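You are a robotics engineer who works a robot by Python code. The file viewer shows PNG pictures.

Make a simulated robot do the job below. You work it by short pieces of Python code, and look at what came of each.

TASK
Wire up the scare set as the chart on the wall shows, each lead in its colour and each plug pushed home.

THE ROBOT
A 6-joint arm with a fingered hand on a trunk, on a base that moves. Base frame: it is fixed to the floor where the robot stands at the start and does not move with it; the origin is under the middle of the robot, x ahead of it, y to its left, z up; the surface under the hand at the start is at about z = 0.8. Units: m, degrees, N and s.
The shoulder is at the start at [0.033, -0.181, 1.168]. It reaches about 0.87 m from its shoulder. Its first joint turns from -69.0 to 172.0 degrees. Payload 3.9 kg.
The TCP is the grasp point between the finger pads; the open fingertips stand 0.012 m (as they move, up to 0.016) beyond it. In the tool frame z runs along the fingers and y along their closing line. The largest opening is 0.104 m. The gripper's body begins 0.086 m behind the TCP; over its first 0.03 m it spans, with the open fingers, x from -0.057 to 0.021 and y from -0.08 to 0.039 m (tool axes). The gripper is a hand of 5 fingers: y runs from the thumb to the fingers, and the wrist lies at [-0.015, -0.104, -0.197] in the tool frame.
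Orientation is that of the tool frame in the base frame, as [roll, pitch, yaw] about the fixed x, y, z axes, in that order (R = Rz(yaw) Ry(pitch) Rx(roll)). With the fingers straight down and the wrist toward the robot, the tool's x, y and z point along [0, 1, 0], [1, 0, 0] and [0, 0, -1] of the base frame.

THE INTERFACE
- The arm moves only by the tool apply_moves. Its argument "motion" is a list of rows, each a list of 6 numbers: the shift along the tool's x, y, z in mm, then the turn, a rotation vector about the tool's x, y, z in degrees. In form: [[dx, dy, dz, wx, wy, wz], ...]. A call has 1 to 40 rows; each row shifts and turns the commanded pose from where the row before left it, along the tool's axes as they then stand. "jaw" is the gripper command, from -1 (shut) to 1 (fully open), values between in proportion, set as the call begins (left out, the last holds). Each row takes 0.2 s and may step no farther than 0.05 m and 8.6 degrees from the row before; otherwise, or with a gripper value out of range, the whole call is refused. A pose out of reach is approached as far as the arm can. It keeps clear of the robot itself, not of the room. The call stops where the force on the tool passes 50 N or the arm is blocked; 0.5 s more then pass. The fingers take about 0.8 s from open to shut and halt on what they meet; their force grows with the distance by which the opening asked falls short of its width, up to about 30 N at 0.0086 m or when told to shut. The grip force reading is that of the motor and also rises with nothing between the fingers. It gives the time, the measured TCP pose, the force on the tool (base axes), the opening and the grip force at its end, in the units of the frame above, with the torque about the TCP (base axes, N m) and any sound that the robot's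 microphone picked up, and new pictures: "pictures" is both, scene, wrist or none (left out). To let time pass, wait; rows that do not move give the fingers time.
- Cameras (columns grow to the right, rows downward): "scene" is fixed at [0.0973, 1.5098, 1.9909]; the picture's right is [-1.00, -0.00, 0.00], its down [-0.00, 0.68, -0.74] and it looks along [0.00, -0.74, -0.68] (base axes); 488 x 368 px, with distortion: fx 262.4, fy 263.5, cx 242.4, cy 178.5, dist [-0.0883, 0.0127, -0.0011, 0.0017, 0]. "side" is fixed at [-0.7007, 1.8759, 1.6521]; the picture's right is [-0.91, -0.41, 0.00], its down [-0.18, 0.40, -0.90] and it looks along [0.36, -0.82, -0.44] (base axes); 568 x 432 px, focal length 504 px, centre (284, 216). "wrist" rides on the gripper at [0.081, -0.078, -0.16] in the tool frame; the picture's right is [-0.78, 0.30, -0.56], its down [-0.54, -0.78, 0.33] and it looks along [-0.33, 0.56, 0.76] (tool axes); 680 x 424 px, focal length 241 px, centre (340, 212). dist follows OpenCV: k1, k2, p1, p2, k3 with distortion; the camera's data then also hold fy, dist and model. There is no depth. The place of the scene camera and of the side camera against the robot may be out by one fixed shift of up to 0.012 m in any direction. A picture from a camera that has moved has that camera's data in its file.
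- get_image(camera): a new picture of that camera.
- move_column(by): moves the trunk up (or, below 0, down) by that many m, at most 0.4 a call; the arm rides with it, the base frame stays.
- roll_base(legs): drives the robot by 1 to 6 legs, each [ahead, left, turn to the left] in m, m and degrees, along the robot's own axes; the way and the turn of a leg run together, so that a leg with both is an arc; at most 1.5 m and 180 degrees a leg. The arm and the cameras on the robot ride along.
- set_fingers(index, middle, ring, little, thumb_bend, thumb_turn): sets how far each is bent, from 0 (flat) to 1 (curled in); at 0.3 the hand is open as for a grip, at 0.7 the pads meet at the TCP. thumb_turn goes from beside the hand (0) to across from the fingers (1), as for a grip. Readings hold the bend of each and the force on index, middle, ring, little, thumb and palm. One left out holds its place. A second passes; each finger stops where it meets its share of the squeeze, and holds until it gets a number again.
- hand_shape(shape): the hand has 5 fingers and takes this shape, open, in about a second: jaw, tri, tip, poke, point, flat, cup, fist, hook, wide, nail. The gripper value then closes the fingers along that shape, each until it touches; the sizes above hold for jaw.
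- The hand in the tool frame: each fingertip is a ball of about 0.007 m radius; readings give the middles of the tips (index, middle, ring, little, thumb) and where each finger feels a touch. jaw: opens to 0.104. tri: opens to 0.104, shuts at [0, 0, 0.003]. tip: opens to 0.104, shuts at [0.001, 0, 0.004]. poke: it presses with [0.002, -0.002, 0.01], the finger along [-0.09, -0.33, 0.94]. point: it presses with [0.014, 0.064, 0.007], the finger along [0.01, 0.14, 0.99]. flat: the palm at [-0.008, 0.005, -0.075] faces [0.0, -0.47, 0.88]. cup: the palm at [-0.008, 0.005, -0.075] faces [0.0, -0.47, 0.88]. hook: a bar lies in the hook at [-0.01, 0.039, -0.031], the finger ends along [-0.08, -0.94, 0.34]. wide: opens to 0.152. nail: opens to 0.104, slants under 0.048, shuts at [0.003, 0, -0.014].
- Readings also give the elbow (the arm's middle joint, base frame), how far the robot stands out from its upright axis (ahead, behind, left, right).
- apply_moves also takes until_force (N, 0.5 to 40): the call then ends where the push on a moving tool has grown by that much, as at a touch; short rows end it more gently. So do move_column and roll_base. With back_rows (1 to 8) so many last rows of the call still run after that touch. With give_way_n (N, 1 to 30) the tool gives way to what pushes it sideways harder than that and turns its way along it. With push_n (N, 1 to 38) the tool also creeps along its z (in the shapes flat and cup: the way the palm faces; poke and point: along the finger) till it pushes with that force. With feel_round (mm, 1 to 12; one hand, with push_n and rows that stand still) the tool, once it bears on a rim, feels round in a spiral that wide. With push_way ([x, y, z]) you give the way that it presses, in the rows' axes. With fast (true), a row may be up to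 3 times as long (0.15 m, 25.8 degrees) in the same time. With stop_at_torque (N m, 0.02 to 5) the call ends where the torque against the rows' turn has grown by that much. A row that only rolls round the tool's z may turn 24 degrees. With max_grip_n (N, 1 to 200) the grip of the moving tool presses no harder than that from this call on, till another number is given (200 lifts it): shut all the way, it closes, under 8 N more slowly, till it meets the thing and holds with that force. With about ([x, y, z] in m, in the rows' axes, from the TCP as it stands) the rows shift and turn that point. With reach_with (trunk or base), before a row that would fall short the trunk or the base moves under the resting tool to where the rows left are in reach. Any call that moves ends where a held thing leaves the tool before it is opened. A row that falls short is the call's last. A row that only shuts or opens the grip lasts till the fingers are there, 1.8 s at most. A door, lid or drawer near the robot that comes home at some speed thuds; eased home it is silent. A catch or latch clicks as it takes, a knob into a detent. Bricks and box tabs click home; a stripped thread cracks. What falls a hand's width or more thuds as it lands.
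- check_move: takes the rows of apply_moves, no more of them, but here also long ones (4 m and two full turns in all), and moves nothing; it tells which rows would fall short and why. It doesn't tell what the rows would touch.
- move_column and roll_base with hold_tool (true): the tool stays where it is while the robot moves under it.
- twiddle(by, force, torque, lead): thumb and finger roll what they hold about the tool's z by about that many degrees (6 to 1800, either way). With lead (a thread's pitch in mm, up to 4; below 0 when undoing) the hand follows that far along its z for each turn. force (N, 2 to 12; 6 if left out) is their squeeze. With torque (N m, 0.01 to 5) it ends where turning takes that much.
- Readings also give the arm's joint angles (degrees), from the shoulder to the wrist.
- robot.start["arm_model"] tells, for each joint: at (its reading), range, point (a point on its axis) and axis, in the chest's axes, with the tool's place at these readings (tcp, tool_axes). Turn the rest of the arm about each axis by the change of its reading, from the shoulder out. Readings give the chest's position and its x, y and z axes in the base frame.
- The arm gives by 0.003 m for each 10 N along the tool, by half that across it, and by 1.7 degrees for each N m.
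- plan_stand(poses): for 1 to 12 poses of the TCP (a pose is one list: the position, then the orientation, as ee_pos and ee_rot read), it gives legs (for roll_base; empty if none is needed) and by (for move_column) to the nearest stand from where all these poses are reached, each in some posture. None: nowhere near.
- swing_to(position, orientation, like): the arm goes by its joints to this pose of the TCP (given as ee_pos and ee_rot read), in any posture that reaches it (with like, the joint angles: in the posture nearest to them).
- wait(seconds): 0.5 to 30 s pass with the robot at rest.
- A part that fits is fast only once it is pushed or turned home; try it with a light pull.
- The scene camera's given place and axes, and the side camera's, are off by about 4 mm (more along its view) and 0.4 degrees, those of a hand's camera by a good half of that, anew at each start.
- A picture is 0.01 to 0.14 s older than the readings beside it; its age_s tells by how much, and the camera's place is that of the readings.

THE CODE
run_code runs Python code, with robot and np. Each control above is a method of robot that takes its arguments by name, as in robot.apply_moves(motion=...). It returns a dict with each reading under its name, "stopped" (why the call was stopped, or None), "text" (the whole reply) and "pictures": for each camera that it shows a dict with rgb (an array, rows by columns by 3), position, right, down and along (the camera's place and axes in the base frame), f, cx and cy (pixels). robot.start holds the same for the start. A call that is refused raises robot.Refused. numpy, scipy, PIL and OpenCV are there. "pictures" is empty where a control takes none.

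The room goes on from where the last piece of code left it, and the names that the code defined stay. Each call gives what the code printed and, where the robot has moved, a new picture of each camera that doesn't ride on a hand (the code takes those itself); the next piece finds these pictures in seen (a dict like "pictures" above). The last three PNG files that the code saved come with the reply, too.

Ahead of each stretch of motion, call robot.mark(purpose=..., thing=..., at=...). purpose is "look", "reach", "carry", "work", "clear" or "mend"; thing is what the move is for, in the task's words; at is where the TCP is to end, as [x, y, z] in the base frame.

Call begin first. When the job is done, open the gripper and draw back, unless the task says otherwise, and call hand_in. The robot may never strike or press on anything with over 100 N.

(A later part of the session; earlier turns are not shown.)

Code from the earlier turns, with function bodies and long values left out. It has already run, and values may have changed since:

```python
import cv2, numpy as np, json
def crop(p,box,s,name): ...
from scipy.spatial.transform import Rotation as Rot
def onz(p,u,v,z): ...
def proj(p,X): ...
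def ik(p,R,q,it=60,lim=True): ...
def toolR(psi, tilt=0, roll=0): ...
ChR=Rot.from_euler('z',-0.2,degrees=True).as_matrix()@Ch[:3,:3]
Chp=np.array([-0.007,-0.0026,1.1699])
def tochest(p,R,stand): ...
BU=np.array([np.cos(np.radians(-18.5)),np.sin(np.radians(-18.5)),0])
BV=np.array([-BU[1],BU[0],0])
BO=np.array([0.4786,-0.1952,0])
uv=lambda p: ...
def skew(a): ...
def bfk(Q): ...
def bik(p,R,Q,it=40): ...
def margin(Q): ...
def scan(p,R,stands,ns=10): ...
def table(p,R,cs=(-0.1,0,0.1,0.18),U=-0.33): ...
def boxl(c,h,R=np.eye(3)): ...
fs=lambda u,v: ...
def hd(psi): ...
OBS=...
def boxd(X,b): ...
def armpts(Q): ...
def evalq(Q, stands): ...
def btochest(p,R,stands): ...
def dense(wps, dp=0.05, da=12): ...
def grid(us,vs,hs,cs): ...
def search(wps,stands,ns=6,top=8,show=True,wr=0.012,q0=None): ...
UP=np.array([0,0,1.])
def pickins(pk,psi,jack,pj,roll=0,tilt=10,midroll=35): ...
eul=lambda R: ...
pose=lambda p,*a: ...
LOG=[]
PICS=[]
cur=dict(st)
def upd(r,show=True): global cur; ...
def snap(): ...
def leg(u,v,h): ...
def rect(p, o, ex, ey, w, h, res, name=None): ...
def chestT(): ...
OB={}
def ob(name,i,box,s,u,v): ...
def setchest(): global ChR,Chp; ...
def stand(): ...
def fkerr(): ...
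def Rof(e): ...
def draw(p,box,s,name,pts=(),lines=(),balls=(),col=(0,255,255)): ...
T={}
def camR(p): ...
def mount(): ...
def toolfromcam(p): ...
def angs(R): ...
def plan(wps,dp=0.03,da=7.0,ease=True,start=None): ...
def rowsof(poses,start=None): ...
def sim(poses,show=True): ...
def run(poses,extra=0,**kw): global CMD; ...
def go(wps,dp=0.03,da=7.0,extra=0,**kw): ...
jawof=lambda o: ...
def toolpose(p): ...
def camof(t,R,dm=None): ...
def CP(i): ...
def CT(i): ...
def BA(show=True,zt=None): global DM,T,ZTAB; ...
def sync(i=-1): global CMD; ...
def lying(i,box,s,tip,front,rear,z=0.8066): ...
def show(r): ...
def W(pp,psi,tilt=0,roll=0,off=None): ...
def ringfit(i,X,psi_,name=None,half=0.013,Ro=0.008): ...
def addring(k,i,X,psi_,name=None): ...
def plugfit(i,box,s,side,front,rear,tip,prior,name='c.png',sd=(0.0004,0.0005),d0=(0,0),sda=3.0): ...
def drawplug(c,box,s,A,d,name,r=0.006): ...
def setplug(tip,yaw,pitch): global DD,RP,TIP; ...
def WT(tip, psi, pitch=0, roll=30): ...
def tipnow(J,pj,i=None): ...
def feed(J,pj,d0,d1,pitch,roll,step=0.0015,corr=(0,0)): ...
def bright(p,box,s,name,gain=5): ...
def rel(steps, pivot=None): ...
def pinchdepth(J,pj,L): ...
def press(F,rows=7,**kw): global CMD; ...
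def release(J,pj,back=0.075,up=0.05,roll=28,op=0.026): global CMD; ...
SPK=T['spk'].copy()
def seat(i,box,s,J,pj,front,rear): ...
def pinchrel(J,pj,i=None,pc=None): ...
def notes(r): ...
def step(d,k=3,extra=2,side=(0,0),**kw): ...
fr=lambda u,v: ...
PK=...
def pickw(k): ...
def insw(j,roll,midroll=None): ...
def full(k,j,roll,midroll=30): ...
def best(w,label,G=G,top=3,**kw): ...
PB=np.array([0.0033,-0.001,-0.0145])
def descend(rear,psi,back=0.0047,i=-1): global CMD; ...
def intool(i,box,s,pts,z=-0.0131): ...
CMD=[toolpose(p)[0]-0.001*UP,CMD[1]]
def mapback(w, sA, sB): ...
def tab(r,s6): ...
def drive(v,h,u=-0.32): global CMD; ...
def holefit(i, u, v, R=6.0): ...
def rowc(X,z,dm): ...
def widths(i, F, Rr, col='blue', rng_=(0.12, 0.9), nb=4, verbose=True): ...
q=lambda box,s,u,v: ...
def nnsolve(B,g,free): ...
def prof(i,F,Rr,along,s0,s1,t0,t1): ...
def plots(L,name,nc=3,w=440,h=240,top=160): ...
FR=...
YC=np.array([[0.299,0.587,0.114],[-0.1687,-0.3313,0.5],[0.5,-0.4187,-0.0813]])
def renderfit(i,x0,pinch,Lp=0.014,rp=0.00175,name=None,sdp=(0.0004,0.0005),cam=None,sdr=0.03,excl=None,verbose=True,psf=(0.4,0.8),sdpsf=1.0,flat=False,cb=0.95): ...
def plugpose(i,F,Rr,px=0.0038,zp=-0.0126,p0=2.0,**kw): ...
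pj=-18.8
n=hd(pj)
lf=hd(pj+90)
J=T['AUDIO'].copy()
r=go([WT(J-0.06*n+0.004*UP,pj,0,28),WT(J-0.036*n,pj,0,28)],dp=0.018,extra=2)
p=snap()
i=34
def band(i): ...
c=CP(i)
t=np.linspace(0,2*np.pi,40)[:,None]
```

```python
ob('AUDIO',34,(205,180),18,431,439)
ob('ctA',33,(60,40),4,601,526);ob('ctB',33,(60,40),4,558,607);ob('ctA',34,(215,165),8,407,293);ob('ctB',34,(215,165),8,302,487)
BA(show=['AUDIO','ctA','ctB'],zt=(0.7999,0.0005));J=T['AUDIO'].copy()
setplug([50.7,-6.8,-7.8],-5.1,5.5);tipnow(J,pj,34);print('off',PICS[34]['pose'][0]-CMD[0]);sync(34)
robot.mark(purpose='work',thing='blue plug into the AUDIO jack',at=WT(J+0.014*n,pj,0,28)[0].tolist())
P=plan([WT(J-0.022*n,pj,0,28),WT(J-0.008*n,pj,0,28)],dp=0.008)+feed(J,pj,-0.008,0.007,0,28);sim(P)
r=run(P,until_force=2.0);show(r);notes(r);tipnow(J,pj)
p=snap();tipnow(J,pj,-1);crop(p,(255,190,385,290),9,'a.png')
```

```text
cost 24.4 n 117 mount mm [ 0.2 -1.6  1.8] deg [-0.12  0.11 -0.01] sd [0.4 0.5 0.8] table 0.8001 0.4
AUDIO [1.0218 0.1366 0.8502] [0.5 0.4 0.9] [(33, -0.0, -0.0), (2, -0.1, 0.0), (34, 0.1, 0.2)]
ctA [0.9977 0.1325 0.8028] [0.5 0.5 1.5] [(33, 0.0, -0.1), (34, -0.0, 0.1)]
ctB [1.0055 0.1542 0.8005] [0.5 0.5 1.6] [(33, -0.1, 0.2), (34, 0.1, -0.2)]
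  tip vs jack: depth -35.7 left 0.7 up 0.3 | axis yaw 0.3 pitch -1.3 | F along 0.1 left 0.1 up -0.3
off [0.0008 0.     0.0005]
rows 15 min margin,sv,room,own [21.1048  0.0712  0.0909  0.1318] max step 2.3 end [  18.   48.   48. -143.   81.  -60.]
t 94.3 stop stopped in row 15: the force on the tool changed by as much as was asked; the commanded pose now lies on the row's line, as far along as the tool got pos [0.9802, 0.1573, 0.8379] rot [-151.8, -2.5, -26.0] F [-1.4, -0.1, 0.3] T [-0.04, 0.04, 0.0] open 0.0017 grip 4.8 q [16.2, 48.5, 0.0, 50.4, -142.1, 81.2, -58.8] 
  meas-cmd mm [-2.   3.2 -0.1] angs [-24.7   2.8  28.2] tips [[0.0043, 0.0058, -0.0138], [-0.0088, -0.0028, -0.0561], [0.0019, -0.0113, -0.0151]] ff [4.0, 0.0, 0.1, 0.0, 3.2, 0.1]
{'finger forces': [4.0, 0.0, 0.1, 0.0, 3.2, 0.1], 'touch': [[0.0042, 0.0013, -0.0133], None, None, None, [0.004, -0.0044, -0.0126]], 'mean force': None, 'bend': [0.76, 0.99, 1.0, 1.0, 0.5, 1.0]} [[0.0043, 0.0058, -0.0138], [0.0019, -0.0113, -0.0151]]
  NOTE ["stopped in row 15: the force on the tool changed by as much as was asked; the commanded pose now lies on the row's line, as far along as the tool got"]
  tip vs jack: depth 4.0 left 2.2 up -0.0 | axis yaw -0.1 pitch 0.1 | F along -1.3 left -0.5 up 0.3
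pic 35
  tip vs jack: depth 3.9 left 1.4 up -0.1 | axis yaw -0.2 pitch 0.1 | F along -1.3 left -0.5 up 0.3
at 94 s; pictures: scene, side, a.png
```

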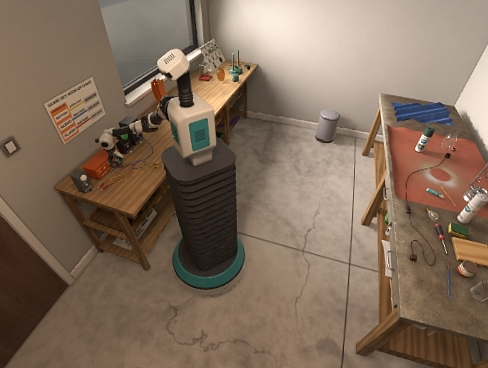

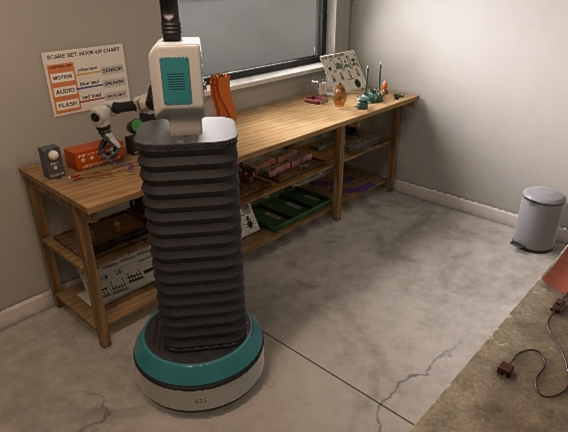

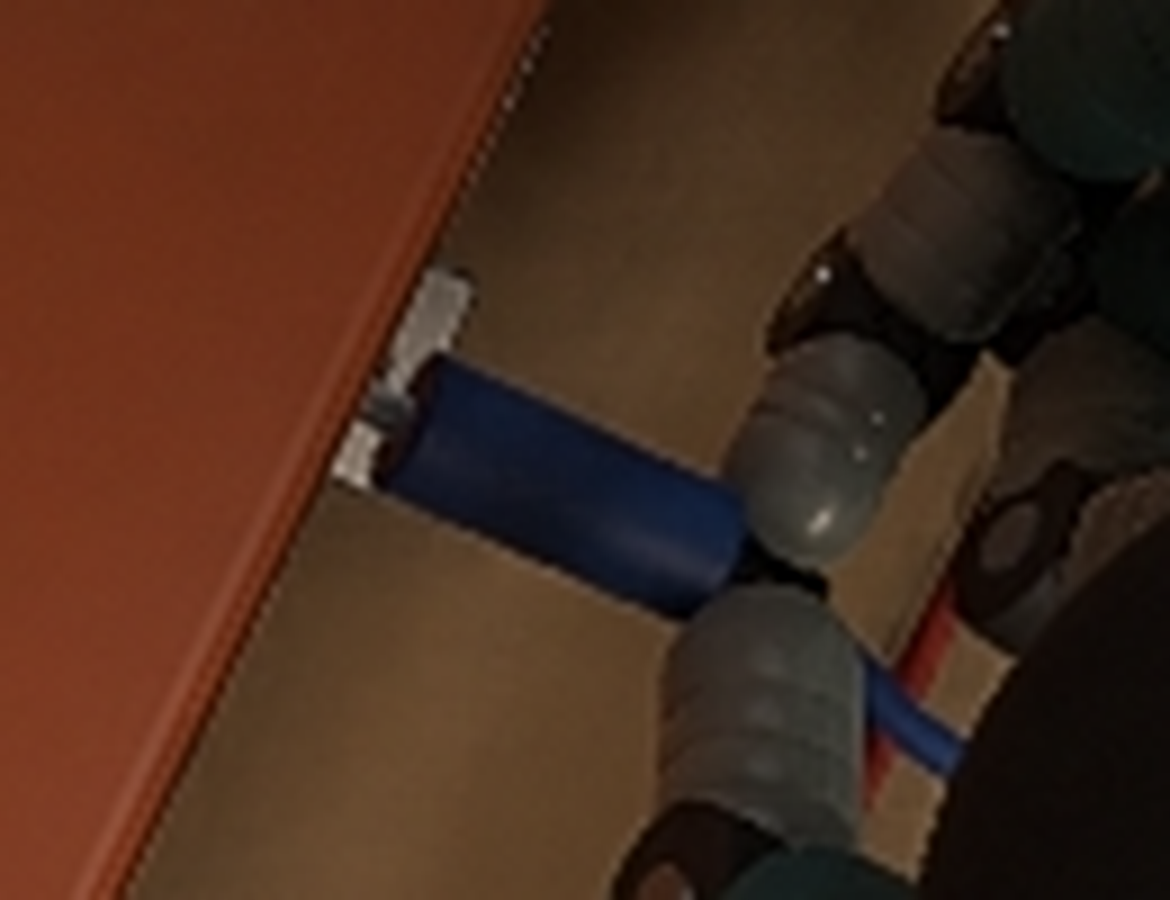

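```python
def info(r):
    F=np.array(r['contact_force']);print('  end F along %.1f left %.1f up %.1f'%(F@hd(pj),F@hd(pj+90),F[2]))
r=step(0.007,k=4,side=(-0.8,0),jaw=-1,max_grip_n=12);tipnow(J,pj);info(r)
p=snap();crop(p,(255,190,385,290),9,'a.png')
```

```text
t 95.6 stop None pos [0.987, 0.1527, 0.838] rot [-151.8, -2.3, -26.2] F [-4.6, 1.0, -0.4] T [0.0, -0.05, -0.04] open 0.0002 grip 12.3 q [18.2, 48.1, 0.0, 47.5, -142.9, 80.6, -60.4] 
  meas-cmd mm [ 0.4 -1.6  0.1] angs [-25.    2.6  28.2] tips [[0.0041, 0.0056, -0.0132], [-0.0079, -0.0028, -0.0575], [0.0006, -0.0084, -0.0158]] ff [10.6, 0.1, 0.0, 0.0, 9.4, 0.1]
  touch [[0.0039, 0.0023, -0.0122], None, None, None, [0.0016, -0.0041, -0.0124]]
  tip vs jack: depth 12.0 left -0.1 up -0.1 | axis yaw -0.3 pitch -0.1 | F along -6.0 left -0.7 up -0.6
  end F along -4.7 left -0.5 up -0.4
pic 36
at 96 s; pictures: scene, side, a.png
```

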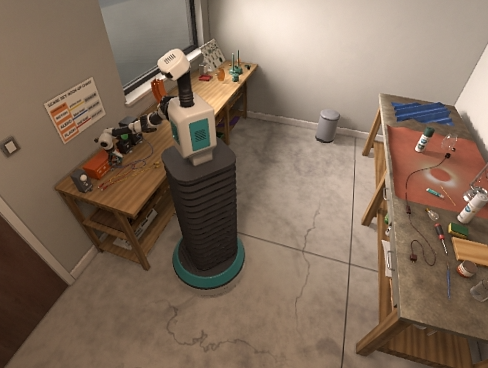

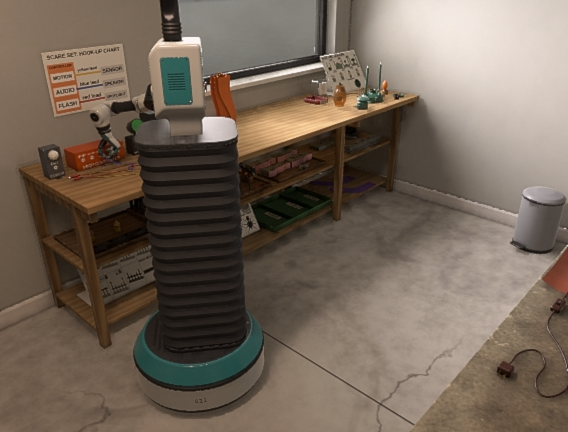

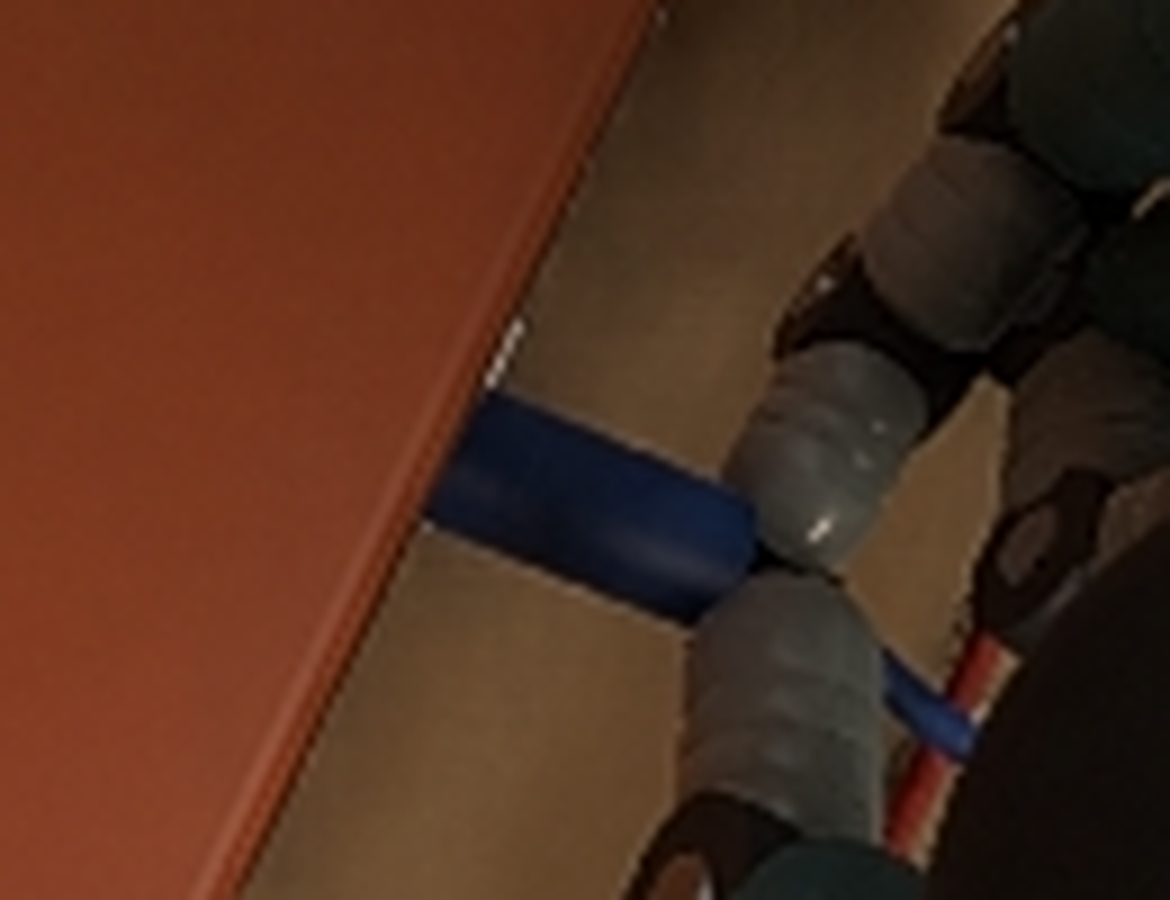

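```python
r=step(0.008,k=4,side=(-0.4,0));tipnow(J,pj);info(r)
p=snap();crop(p,(255,190,385,290),9,'a.png')
```

```text
t 96.9 stop None pos [0.9884, 0.1526, 0.8364] rot [-151.8, -2.1, -26.1] F [-14.4, 4.6, 0.8] T [-0.01, -0.14, -0.14] open 0.0001 grip 11.6 q [20.1, 47.6, 0.0, 44.7, -143.9, 80.2, -61.9] 
  meas-cmd mm [-5.6  1.3 -1.5] angs [-25.    2.4  28.2] tips [[0.0041, 0.0056, -0.0132], [-0.0074, -0.0017, -0.0572], [0.0002, -0.0093, -0.0163]] ff [14.8, 0.1, 0.1, 0.0, 11.0, 0.0]
  touch [[0.0046, 0.0027, -0.0113], None, None, None, [0.0021, -0.0038, -0.012]]
  tip vs jack: depth 13.4 left 0.3 up -1.9 | axis yaw -0.2 pitch -0.3 | F along -14.8 left -0.6 up -0.1
  end F along -15.1 left -0.3 up 0.8
pic 37
at 97 s; pictures: scene, side, a.png
```

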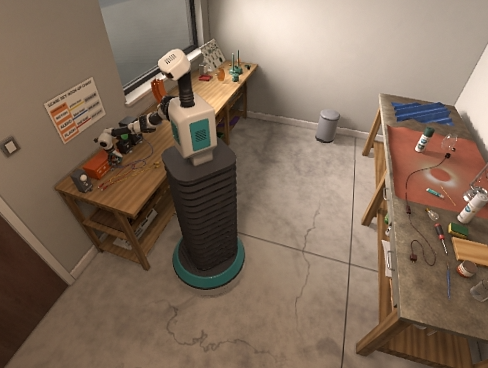

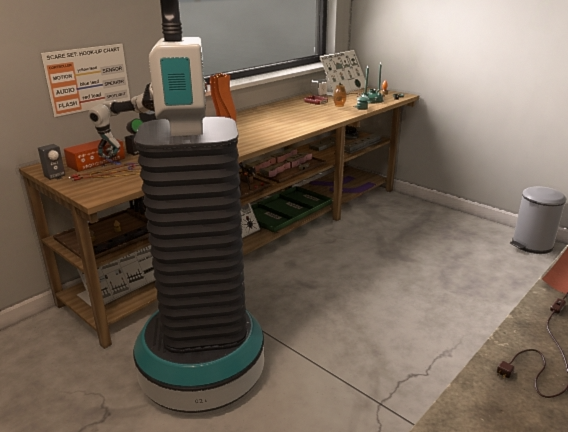

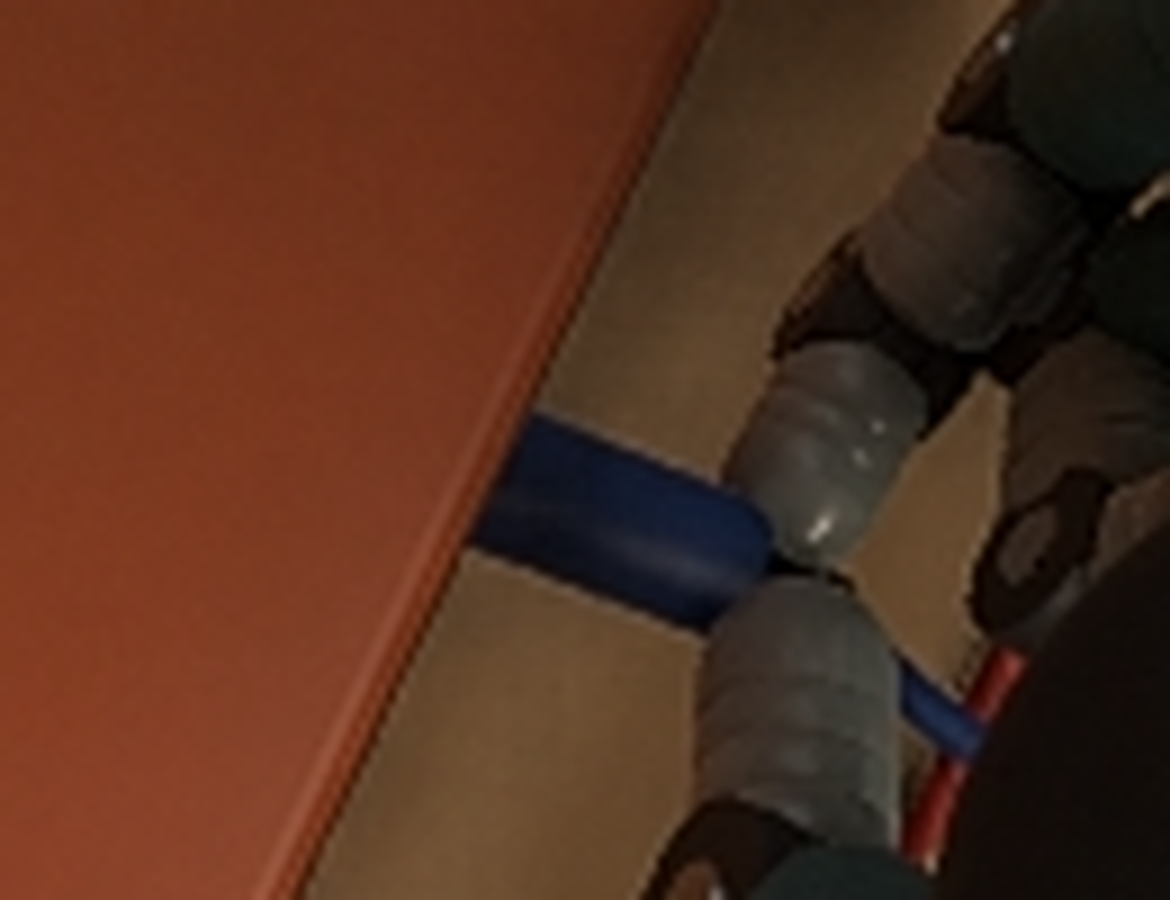

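```python
r=step(0.003,k=2);tipnow(J,pj);info(r)
p=snap();crop(p,(255,190,385,290),9,'a.png')
```

```text
t 97.8 stop None pos [0.9896, 0.1509, 0.8362] rot [-152.0, -1.9, -26.4] F [-18.9, 6.4, 0.9] T [-0.11, -0.22, -0.16] open 0.0001 grip 12.2 q [20.9, 47.4, 0.0, 43.4, -144.4, 79.9, -62.5] 
  meas-cmd mm [-7.3  0.5 -1.7] angs [-25.4   2.2  28. ] tips [[0.0041, 0.0056, -0.0132], [-0.0074, -0.0017, -0.0572], [-0.0009, -0.0087, -0.0162]] ff [16.6, 0.0, 0.0, 0.0, 11.7, 0.1]
  touch [[0.0058, 0.0039, -0.0124], None, None, None, [0.0021, -0.0051, -0.0132]]
  tip vs jack: depth 15.1 left -1.1 up -2.2 | axis yaw -0.5 pitch -0.6 | F along -19.6 left 0.0 up 1.2
  end F along -20.0 left -0.0 up 0.9
pic 38
at 98 s; pictures: scene, side, a.png
```

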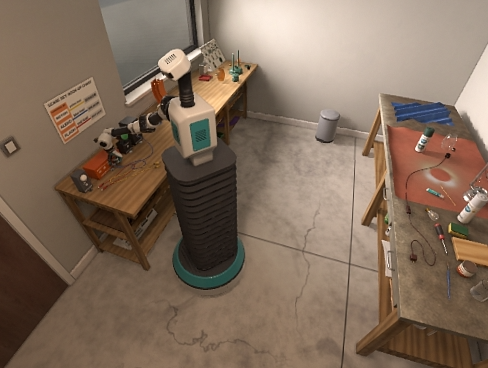

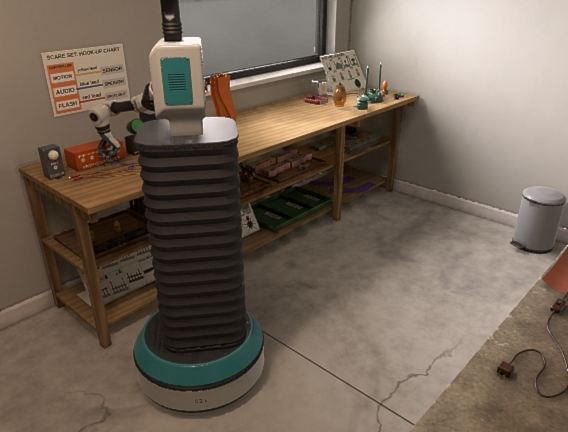

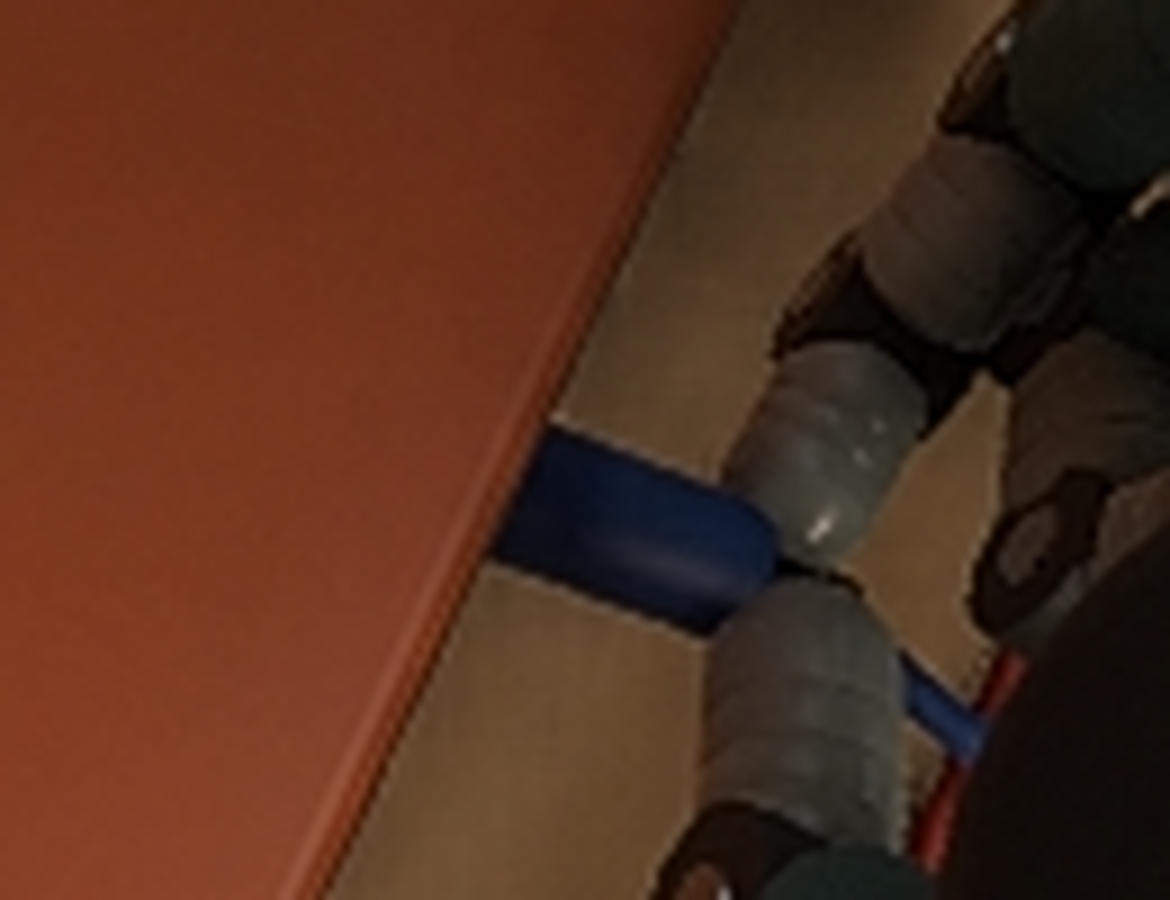

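```python
def bend(r,J,pj,show=True):
    F=np.array(r['contact_force']);Tq=np.array(r['wrist_torque']);H=J+0.005*hd(pj)
    M=Tq-np.cross(H-np.array(r['ee_pos']),F)
    if show:print('  F along %.1f left %.1f up %.1f | moment at the hole: about left %.3f about up %.3f'%(F@hd(pj),F@hd(pj+90),F[2],M@hd(pj+90),M[2]))
    return M
for L in LOG:
    if 47<L['time_s']<64:print(L['time_s'],end='');bend(L,SPK,-18.5)
for L in LOG[-4:]:print(L['time_s'],end='');bend(L,J,pj)
ob('ctA',35,(255,190),9,477,277);BA(show=['ctA'],zt=(0.7999,0.0005));tipnow(J,pj,35)
for i,qq in[(35,(410,420)),(35,(708,555)),(38,(740,578))]:
    X=onz(CP(i),255+qq[0]/9,190+qq[1]/9,J[2]);print(i,-(X-J)@n,(X-J)@lf)
```

```text
47.2  F along -4.9 left 0.6 up 0.5 | moment at the hole: about left -0.000 about up -0.012
49.1  F along -5.2 left 1.1 up 0.8 | moment at the hole: about left 0.047 about up -0.024
50.7  F along -12.9 left 0.8 up 2.8 | moment at the hole: about left 0.025 about up -0.027
52.1  F along -16.2 left 1.4 up 3.5 | moment at the hole: about left 0.097 about up -0.012
53.7  F along 2.4 left 1.3 up 2.1 | moment at the hole: about left -0.030 about up 0.003
56.8  F along -0.1 left -0.3 up -0.8 | moment at the hole: about left -0.111 about up 0.027
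59.1  F along 0.6 left -0.1 up -0.1 | moment at the hole: about left 0.021 about up 0.041
60.9  F along -0.2 left -0.2 up 0.4 | moment at the hole: about left -0.008 about up -0.032
62.0  F along -11.6 left -2.1 up 0.4 | moment at the hole: about left 0.115 about up 0.067
63.1  F along -12.1 left -1.4 up 0.1 | moment at the hole: about left 0.074 about up 0.032
94.3  F along -1.3 left -0.5 up 0.3 | moment at the hole: about left 0.056 about up 0.036
95.6  F along -4.7 left -0.5 up -0.4 | moment at the hole: about left -0.008 about up 0.002
96.9  F along -15.1 left -0.3 up 0.8 | moment at the hole: about left 0.106 about up -0.061
97.8  F along -20.0 left -0.0 up 0.9 | moment at the hole: about left 0.072 about up -0.095
cost 24.8 n 119 mount mm [ 0.2 -1.6  1.8] deg [-0.12  0.11 -0.01] sd [0.4 0.5 0.8] table 0.8001 0.4
ctA [0.9979 0.1325 0.8021] [0.4 0.4 1.3] [(33, 0.1, -0.0), (34, -0.2, 0.0), (35, 0.1, 0.0)]
  tip vs jack: depth 3.7 left 1.3 up -0.0 | axis yaw -0.2 pitch 0.1 | F along -19.6 left 0.0 up 1.2
35 0.010859902998049661 0.000760815630697658
35 0.03787227790672188 0.0010749185573705215
38 0.030205772293159697 -0.0011299985336743834
at 98 s; pictures: none, as the robot has not moved
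```

```python
r=step(0.0015,k=2,side=(1.3,1.8));tipnow(J,pj);bend(r,J,pj)
p=snap();crop(p,(255,190,385,290),9,'a.png')
```

```text
t 98.7 stop None pos [0.9918, 0.1511, 0.8392] rot [-152.0, -2.0, -26.4] F [-15.2, 2.6, -0.5] T [0.01, -0.12, -0.14] open 0.0001 grip 11.6 q [21.5, 47.4, 0.0, 43.1, -144.7, 80.1, -62.7] 
  meas-cmd mm [-6.9 -0.  -0.5] angs [-25.3   2.3  28. ] tips [[0.0041, 0.0056, -0.0132], [-0.0074, -0.0017, -0.0572], [-0.0002, -0.0091, -0.0162]] ff [16.5, 0.0, 0.1, 0.1, 11.1, 0.1]
  touch [[0.0061, 0.0029, -0.0124], None, None, None, [0.0016, -0.004, -0.0113]]
  NOTE ['heard: snap']
  tip vs jack: depth 17.1 left -0.2 up 0.8 | axis yaw -0.5 pitch -0.5 | F along -16.4 left -1.3 up -0.6
  F along -15.2 left -2.4 up -0.5 | moment at the hole: about left 0.038 about up 0.015
pic 39
at 99 s; pictures: scene, side, a.png
```

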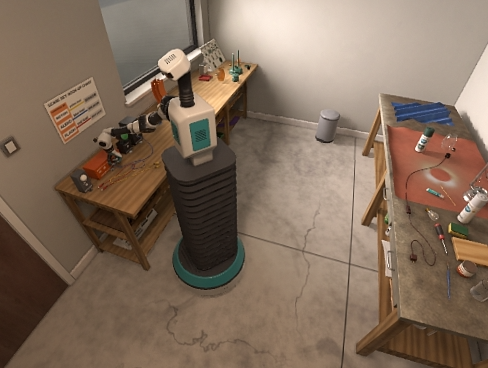

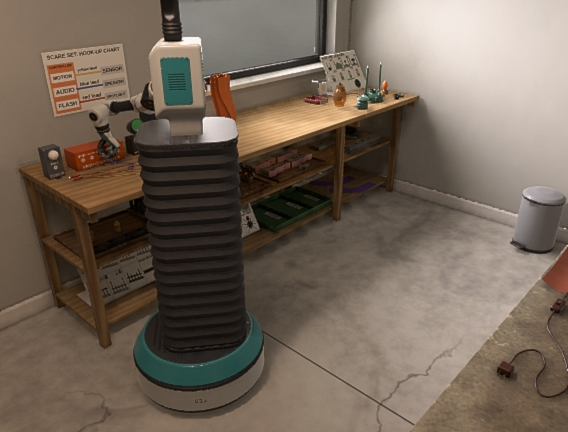

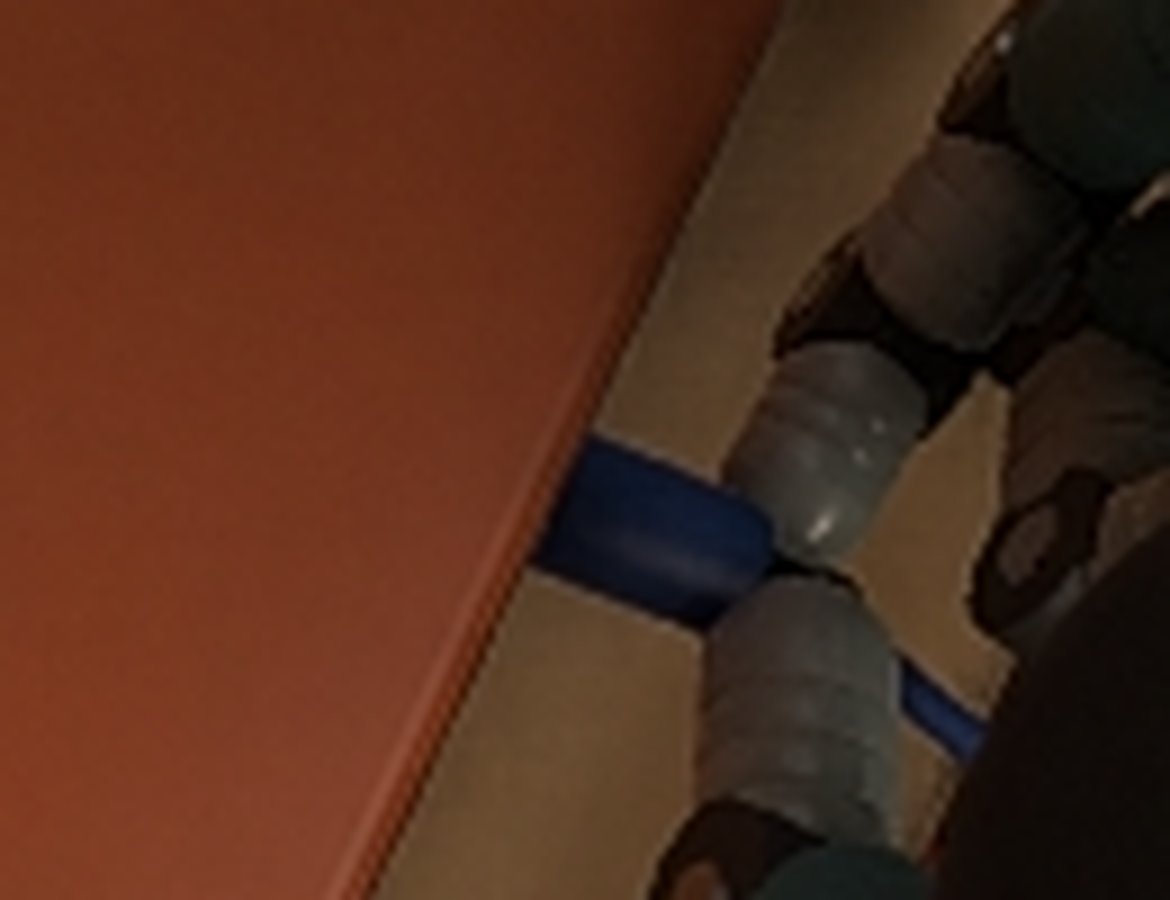

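```python
r=step(-0.0105,k=4,side=(-0.8,-1.0));tipnow(J,pj);bend(r,J,pj)
```

```text
t 100.4 stop None pos [0.9902, 0.1524, 0.8395] rot [-151.8, -2.4, -26.0] F [1.0, -1.9, -1.1] T [0.05, 0.01, 0.0] open 0.0 grip 10.6 q [18.9, 48.2, 0.0, 47.1, -143.3, 80.8, -60.8] 
  meas-cmd mm [ 1.7 -1.3  0.8] angs [-24.7   2.7  28.2] tips [[0.0041, 0.0056, -0.0132], [-0.0081, -0.002, -0.0591], [0.0021, -0.0106, -0.0149]] ff [6.9, 0.0, 0.0, 0.0, 6.5, 0.1]
  touch [[0.0036, 0.0008, -0.0124], None, None, None, [0.0041, -0.0049, -0.0128]]
  tip vs jack: depth 15.1 left 0.8 up 1.5 | axis yaw -0.1 pitch -0.0 | F along 1.6 left -0.8 up -0.2
  F along 1.6 left -1.5 up -1.1 | moment at the hole: about left -0.035 about up 0.052
at 100 s; pictures: scene, side
```

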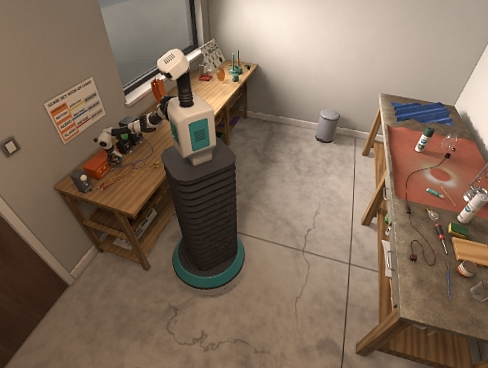

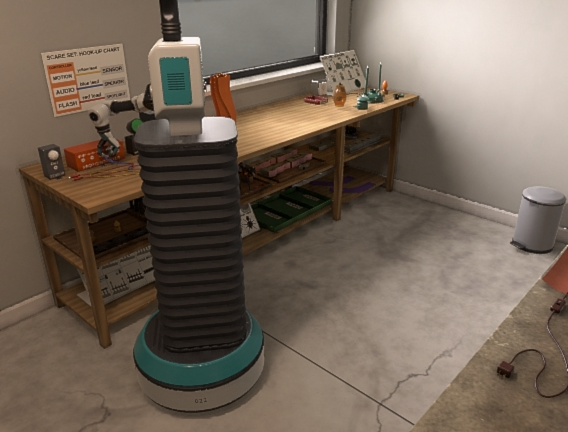

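```python
for k,pts in[('r2',[(105,632),(178,535),(437,213),(520,110)]),('r1',[(575,882),(650,785),(885,468),(965,355)])]:
    X=[onz(CP(33),120+u/12,325+v/12,0.806) for u,v in pts];d=X[1]-X[2];h=np.degrees(np.arctan2(d[1],d[0]))
    PK[k]=(X[2],h);print(k,X[2],uv(X[2]),h,[np.linalg.norm(X[j]-X[j+1]).round(4) for j in range(3)])
HP=np.array([[0.002,0.02,-0.014],[0.002,-0.02,-0.014],[0.006,0.04,-0.04],[-0.05,0.03,-0.04],[0.015,0.02,-0.075],[-0.05,0.02,-0.075],[0.081,-0.078,-0.16],[0,-0.045,-0.03]])
OBS2=OBS+[((0.365,0.41),(0.475,0.5),(0.7,0.858))]
def swingcheck(q0,q1,s=None,show=True):
    s=stand() if s is None else s
    Q=np.array([q0+(q1-q0)*t for t in np.linspace(0,1,13)]);pp,RR,_,_=bfk(Q);Rz=Rot.from_euler('z',s[2],degrees=True).as_matrix()
    Wp=(pp@ChR.T+Chp)@Rz.T+[s[0],s[1],0];H=Wp[:,None]+np.einsum('nij,kj->nki',Rz@ChR@RR,HP)
    B=np.stack([(H-BO)@BU,(H-BO)@BV,H[...,2]],-1);cl=np.min([boxd(B,b) for b in OBS2],0).min(1)-0.012
    ev=np.stack(evalq(Q,np.tile(s,(13,1))),1);a=Wp[-1]-Wp[0];t=np.clip((Wp-Wp[0])@a/(a@a),0,1);dev=np.linalg.norm(Wp-Wp[0]-t[:,None]*a,axis=1)
    if show:print(np.c_[[uv(x) for x in Wp],Wp[:,2],cl,ev[:,2:],dev].round(3))
    return cl.min(),dev.max(),Wp[:,2].min()
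def qof(w,seed):return ik(*tochest(w[0],toolR(*w[1:]),stand()),seed)
pk,psi=PK['r2'];pk=pk-0.005*hd(psi)
qa=qof(W(J-0.105*n+0.05*UP+0.012*hd(pj-90),pj-4,2,28),cur['joint angles'])
qb=qof(W(pk+0.10*UP-0.03*n,psi,0,0,PB),[15,22,0,70,-15,-70,70]);print(qa,qb);print(swingcheck(qa,qb))
```

```text
r2 [1.0204 0.2988 0.806 ] [0.3571 0.6403] 59.83442286945316 [np.float64(0.0081), np.float64(0.0279), np.float64(0.0092)]
r1 [0.9861 0.318  0.806 ] [0.3184 0.6477] 60.85057218995672 [np.float64(0.0083), np.float64(0.0276), np.float64(0.0099)]
[  -2.4703   59.7568    0.       74.9022 -126.61     84.9801  -45.9815] [ 13.9097  17.3407   0.      81.5926 -15.3547 -77.434   61.936 ]
[[0.302 0.478 0.888 0.062 0.151 0.152 0.   ]
 [0.312 0.564 0.9   0.062 0.155 0.146 0.011]
 [0.326 0.634 0.935 0.083 0.163 0.141 0.043]
 [0.346 0.684 0.981 0.07  0.175 0.134 0.105]
 [0.371 0.708 1.029 0.082 0.175 0.127 0.163]
 [0.398 0.71  1.067 0.105 0.175 0.12  0.205]
 [0.424 0.694 1.089 0.129 0.178 0.112 0.228]
 [0.443 0.669 1.088 0.14  0.182 0.104 0.232]
 [0.451 0.643 1.067 0.122 0.178 0.095 0.216]
 [0.445 0.623 1.029 0.095 0.17  0.086 0.182]
 [0.422 0.614 0.982 0.065 0.161 0.077 0.133]
 [0.382 0.617 0.933 0.041 0.155 0.068 0.071]
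 [0.326 0.632 0.892 0.047 0.155 0.058 0.   ]]
(np.float64(0.040538931799612515), np.float64(0.23185744329909763), np.float64(0.8875245303939174))
at 100 s; pictures: none, as the robot has not moved
```

```python
res_=[]
for za in(0.09,0.12):
  for ba in(0.10,0.13):
    for ra,ta in((28,2),(35,10),(40,20)):
      wa=W(J-ba*n+za*UP,pj,ta,ra,PB);qa=qof(wa,cur['joint angles'])
      for zb in(0.14,0.18):
        for bb in(0.04,0.08):
          for rb in(0,-12,-25):
            wb=W(pk+zb*UP-bb*n,psi-5,0,rb,PB);qb=qof(wb,[15,22,0,70,-15,-70,70])
            if qa is None or qb is None:continue
            res_.append((*swingcheck(qa,qb,show=False),evalq(qb[None],stand()[None])[3][0],za,ba,ra,ta,zb,bb,rb))
res_=np.array(res_);ok=res_[(res_[:,1]<0.19)&(res_[:,3]>0.04)];print(ok[np.argsort(-ok[:,0])][:12].round(3))
```

```text
[[  0.089   0.185   0.928   0.048   0.09    0.13   40.     20.      0.18    0.04  -12.   ]
 [  0.089   0.19    0.927   0.048   0.09    0.13   35.     10.      0.18    0.04  -12.   ]
 [  0.076   0.187   0.928   0.048   0.09    0.1    40.     20.      0.18    0.04  -12.   ]]
at 100 s; pictures: none, as the robot has not moved
```

```python
def release(w2,op=0.023,thing='plug'):
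    global CMD
    CMD=[np.array(cur['ee_pos']),Rof(cur['ee_rot'])];p,R=CMD;n=hd(pj);a=angs(R)
    zt=R[:,2];w1=(p-0.024*zt-0.004*n,*a)
    P=[(p,R)]*2+[(p-0.006*zt,R)]+plan([w1]+w2,dp=0.025,start=(p-0.006*zt,R));assert sim(P) is not None
    robot.mark(purpose='clear',thing=thing,at=w2[-1][0].tolist())
    return run(P,jaw=jawof(op))
wa=W(J-0.13*n+0.09*UP,pj,14,37,PB)
r=release([wa],thing='blue plug in the AUDIO jack')
p=snap();crop(p,(0,0,680,424),2,'a.png')
def seatpic(J,name='c.png'):
    c=CP(-1);u,v=proj(c,J-0.014*n);box=(int(u-36),int(v-30),int(u+36),int(v+30));crop(PICS[-1],box,14,name);drawplug(c,box,14,J,n,'b.png');print(box);return box
box=seatpic(J)
```

```text
rows 10 min margin,sv,room,own [19.8812  0.0384  0.0885  0.131 ] max step 8.7 end [ -24.   78.   93. -114.   61.  -23.]
t 103.5 stop None pos [0.9015, 0.1855, 0.9285] rot [-142.2, -11.4, -27.4] F [-0.6, -0.3, -1.0] T [-0.01, 0.01, 0.03] open 0.0241 grip 0.1 q [-26.3, 80.4, 0.0, 93.7, -113.1, 59.1, -20.5] 
  meas-cmd mm [-0.1 -0.6  0.8] angs [-18.7  14.3  36.9] tips [[0.0014, 0.019, -0.014], [-0.009, -0.0038, -0.0467], [0.0033, -0.0212, -0.0145]] ff [0.0, 0.0, 0.0, 0.1, 0.1, 0.0]
pic 40
(197, 153, 269, 213)
at 103 s; pictures: scene, side, a.png, c.png, b.png
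```

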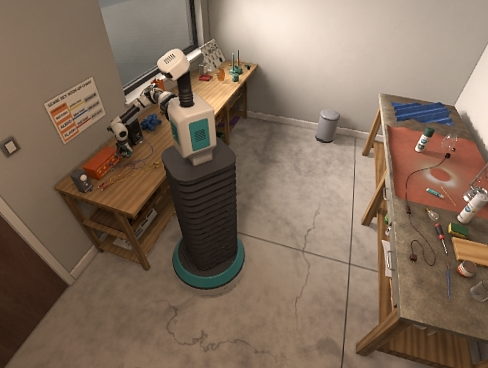

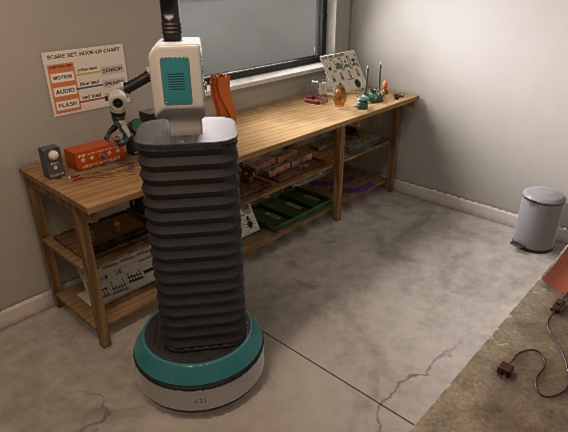

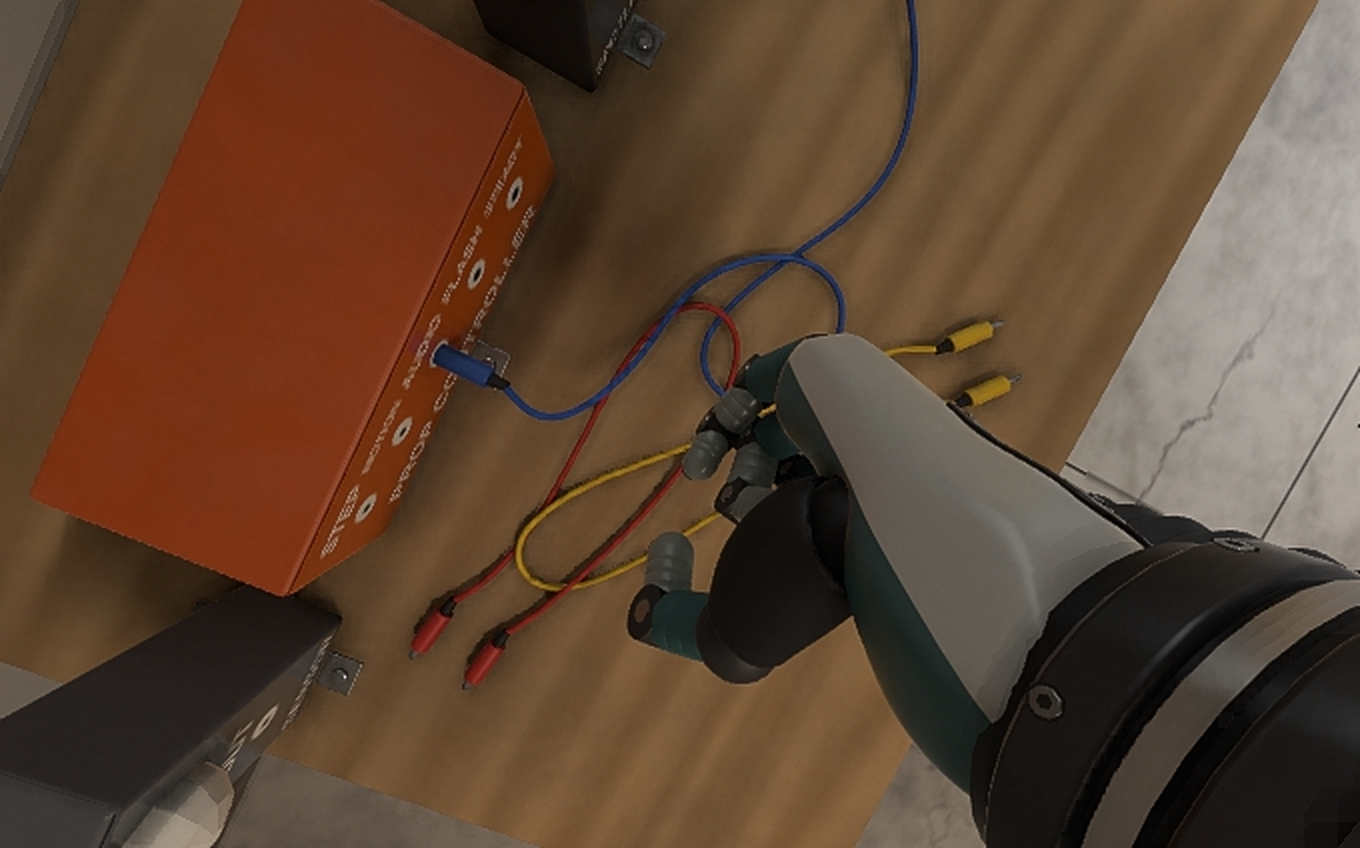

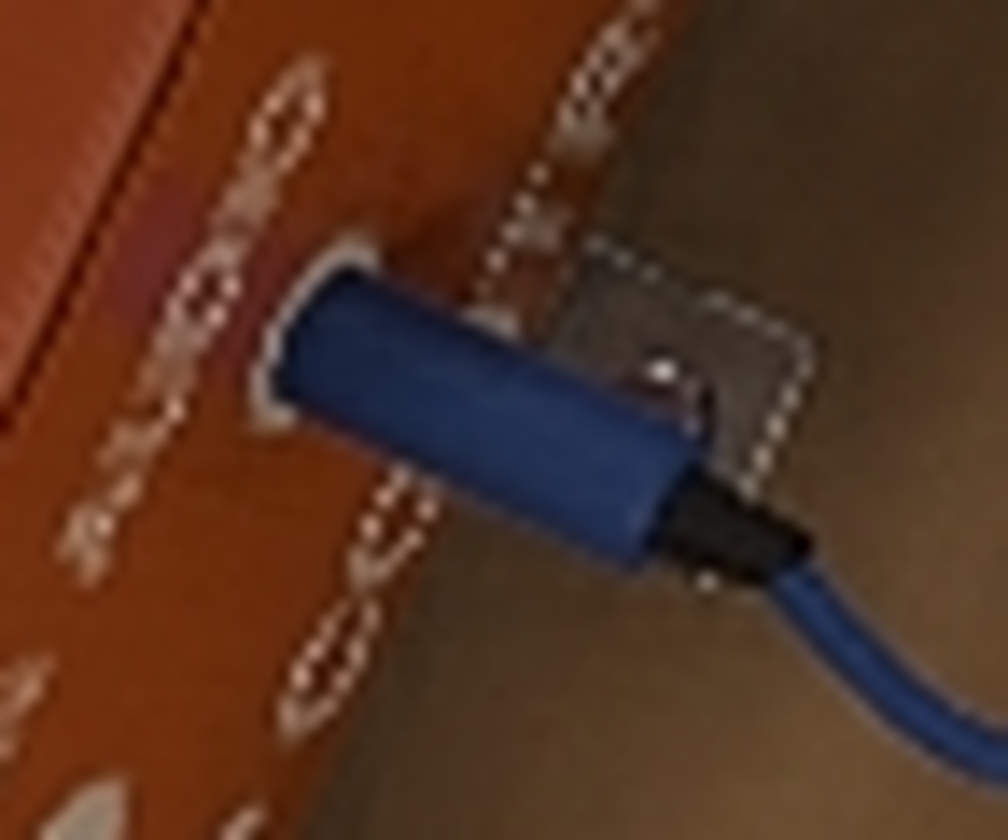

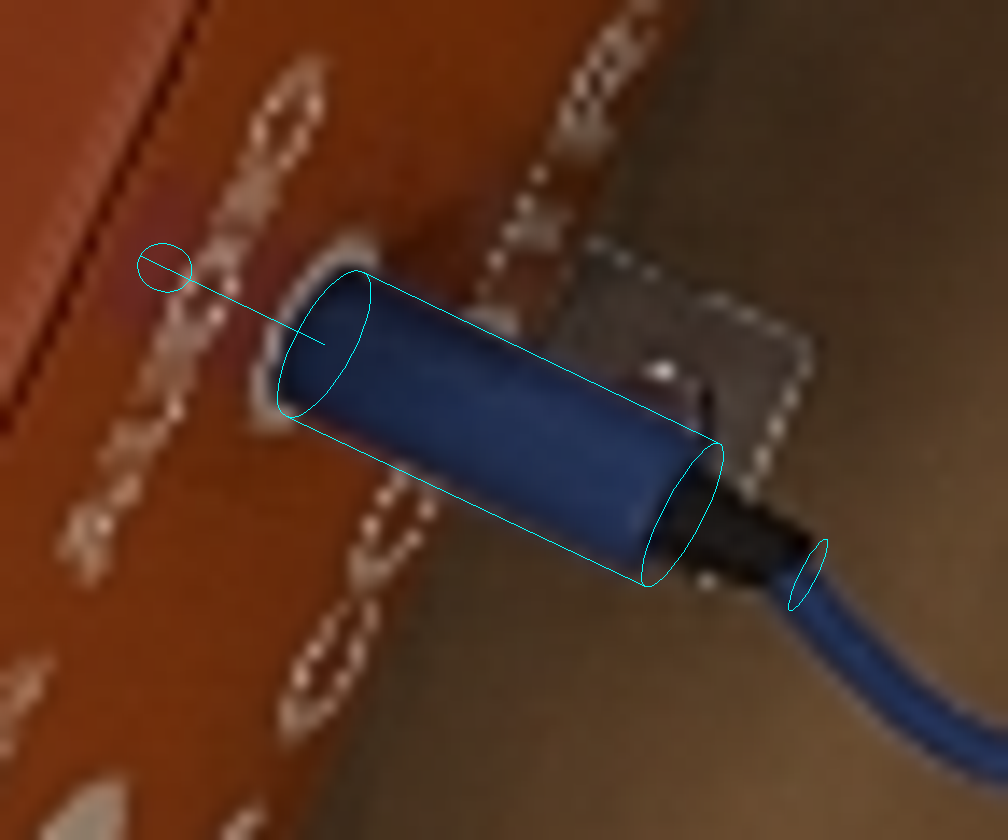

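```python
for k in('STEP','MOTION','FLASH','STEADY'):
    u,v=proj(CP(40),T[k]);u,v,a=holefit(40,u,v);OB[k].append((40,u,v))
u,v,a=holefit(40,265/2,721/2);OB['SENS']=[(40,u,v)];print(u,v,a)
X=onz(CP(40),u,v,0.8503);print(X,uv(X));addring('SENS',1,X,pj)
BA(show=['FLASH','MOTION','SENS'],zt=(0.7999,0.0005))
pk,psi=PK['r2'];pk=pk-0.005*hd(psi)
wb=W(pk+0.18*UP-0.04*n,psi-5,0,-12,PB);qb=qof(wb,[15,22,0,70,-15,-70,70]);print(qb,swingcheck(np.array(cur['joint angles']),qb))
```

```text
132.5 361.5 1
[1.094  0.3448 0.8503] [0.4122 0.7073]
SENS 1 [338.566  110.1339] [ 0.19 -0.14  7.33  4.27] 21.9
cost 25.6 n 128 mount mm [ 0.2 -1.7  1.8] deg [-0.14  0.12 -0.  ] sd [0.4 0.5 0.7] table 0.8001 0.4
FLASH [1.0074 0.0938 0.8501] [0.4 0.4 0.8] [(33, -0.1, 0.0), (2, -0.1, -0.0), (40, 0.0, 0.0)]
MOTION [1.0366 0.179  0.8501] [0.4 0.4 0.8] [(33, -0.0, -0.1), (1, 0.1, -0.0), (2, -0.2, 0.1), (40, 0.0, -0.0)]
SENS [1.0943 0.3458 0.8494] [2.2 2.4 3.1] [(40, 0.0, -0.0), (1, 0.0, -0.1)]
[[0.278 0.494 0.93  0.102 0.203 0.172 0.   ]
 [0.281 0.564 0.948 0.115 0.198 0.169 0.018]
 [0.292 0.621 0.983 0.136 0.197 0.164 0.027]
 [0.312 0.658 1.028 0.125 0.2   0.157 0.063]
 [0.337 0.674 1.074 0.139 0.208 0.149 0.112]
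 [0.364 0.671 1.111 0.161 0.22  0.14  0.151]
 [0.388 0.654 1.133 0.183 0.223 0.13  0.177]
 [0.406 0.63  1.136 0.192 0.226 0.119 0.186]
 [0.415 0.607 1.121 0.182 0.227 0.106 0.179]
 [0.412 0.593 1.091 0.16  0.215 0.093 0.155]
 [0.395 0.591 1.051 0.131 0.204 0.079 0.116]
 [0.363 0.604 1.009 0.106 0.197 0.064 0.064]
 [0.319 0.631 0.972 0.089 0.195 0.048 0.   ]]
[ 13.1779  13.7939   0.      92.7282 -30.7391 -84.7831  63.7335] (np.float64(0.08945301905678245), np.float64(0.18618714298051256), np.float64(0.9298989798525239))
at 103 s; pictures: none, as the robot has not moved
```

```python
robot.mark(purpose='reach',thing='red lead, inner plug',at=W(pk,psi,0,0,PB)[0].tolist())
r=upd(robot.swing_to(position=wb[0].tolist(),orientation=eul(toolR(*wb[1:])).tolist(),like=qb.tolist()));notes(r)
CMD=[wb[0].copy(),toolR(*wb[1:])]
p=snap();crop(p,(0,0,680,424),2,'b.png')
P=plan([W(pk+0.08*UP-0.008*n,psi,0,-3,PB),W(pk+0.032*UP,psi,0,-1,PB)],dp=0.025);sim(P)
print(robot.check_move(motion=rowsof(P+[(W(pk,psi,0,-1,PB)[0],toolR(psi,0,-1))]))['text'])
```

```text
t 107.8 stop None pos [0.981, 0.3032, 0.9724] rot [168.3, -0.1, 54.7] F [0.4, 0.1, -1.4] T [-0.01, -0.01, -0.01] open 0.0241 grip 0.2 q [12.9, 14.2, 0.0, 93.5, -30.3, -85.4, 63.8] 
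pic 41
rows 8 min margin,sv,room,own [31.5297  0.0977  0.0992  0.0506] max step 5.8 end [ 19.  16.  60. -19. -61.  66.]
every row is in reach
fingertips at the last pose, as now bent (base frame): [[1.035, 0.283, 0.806], [1.009, 0.286, 0.838], [0.998, 0.273, 0.847], [0.991, 0.264, 0.853], [1.001, 0.304, 0.806]]
at 108 s; pictures: scene, side, b.png
```

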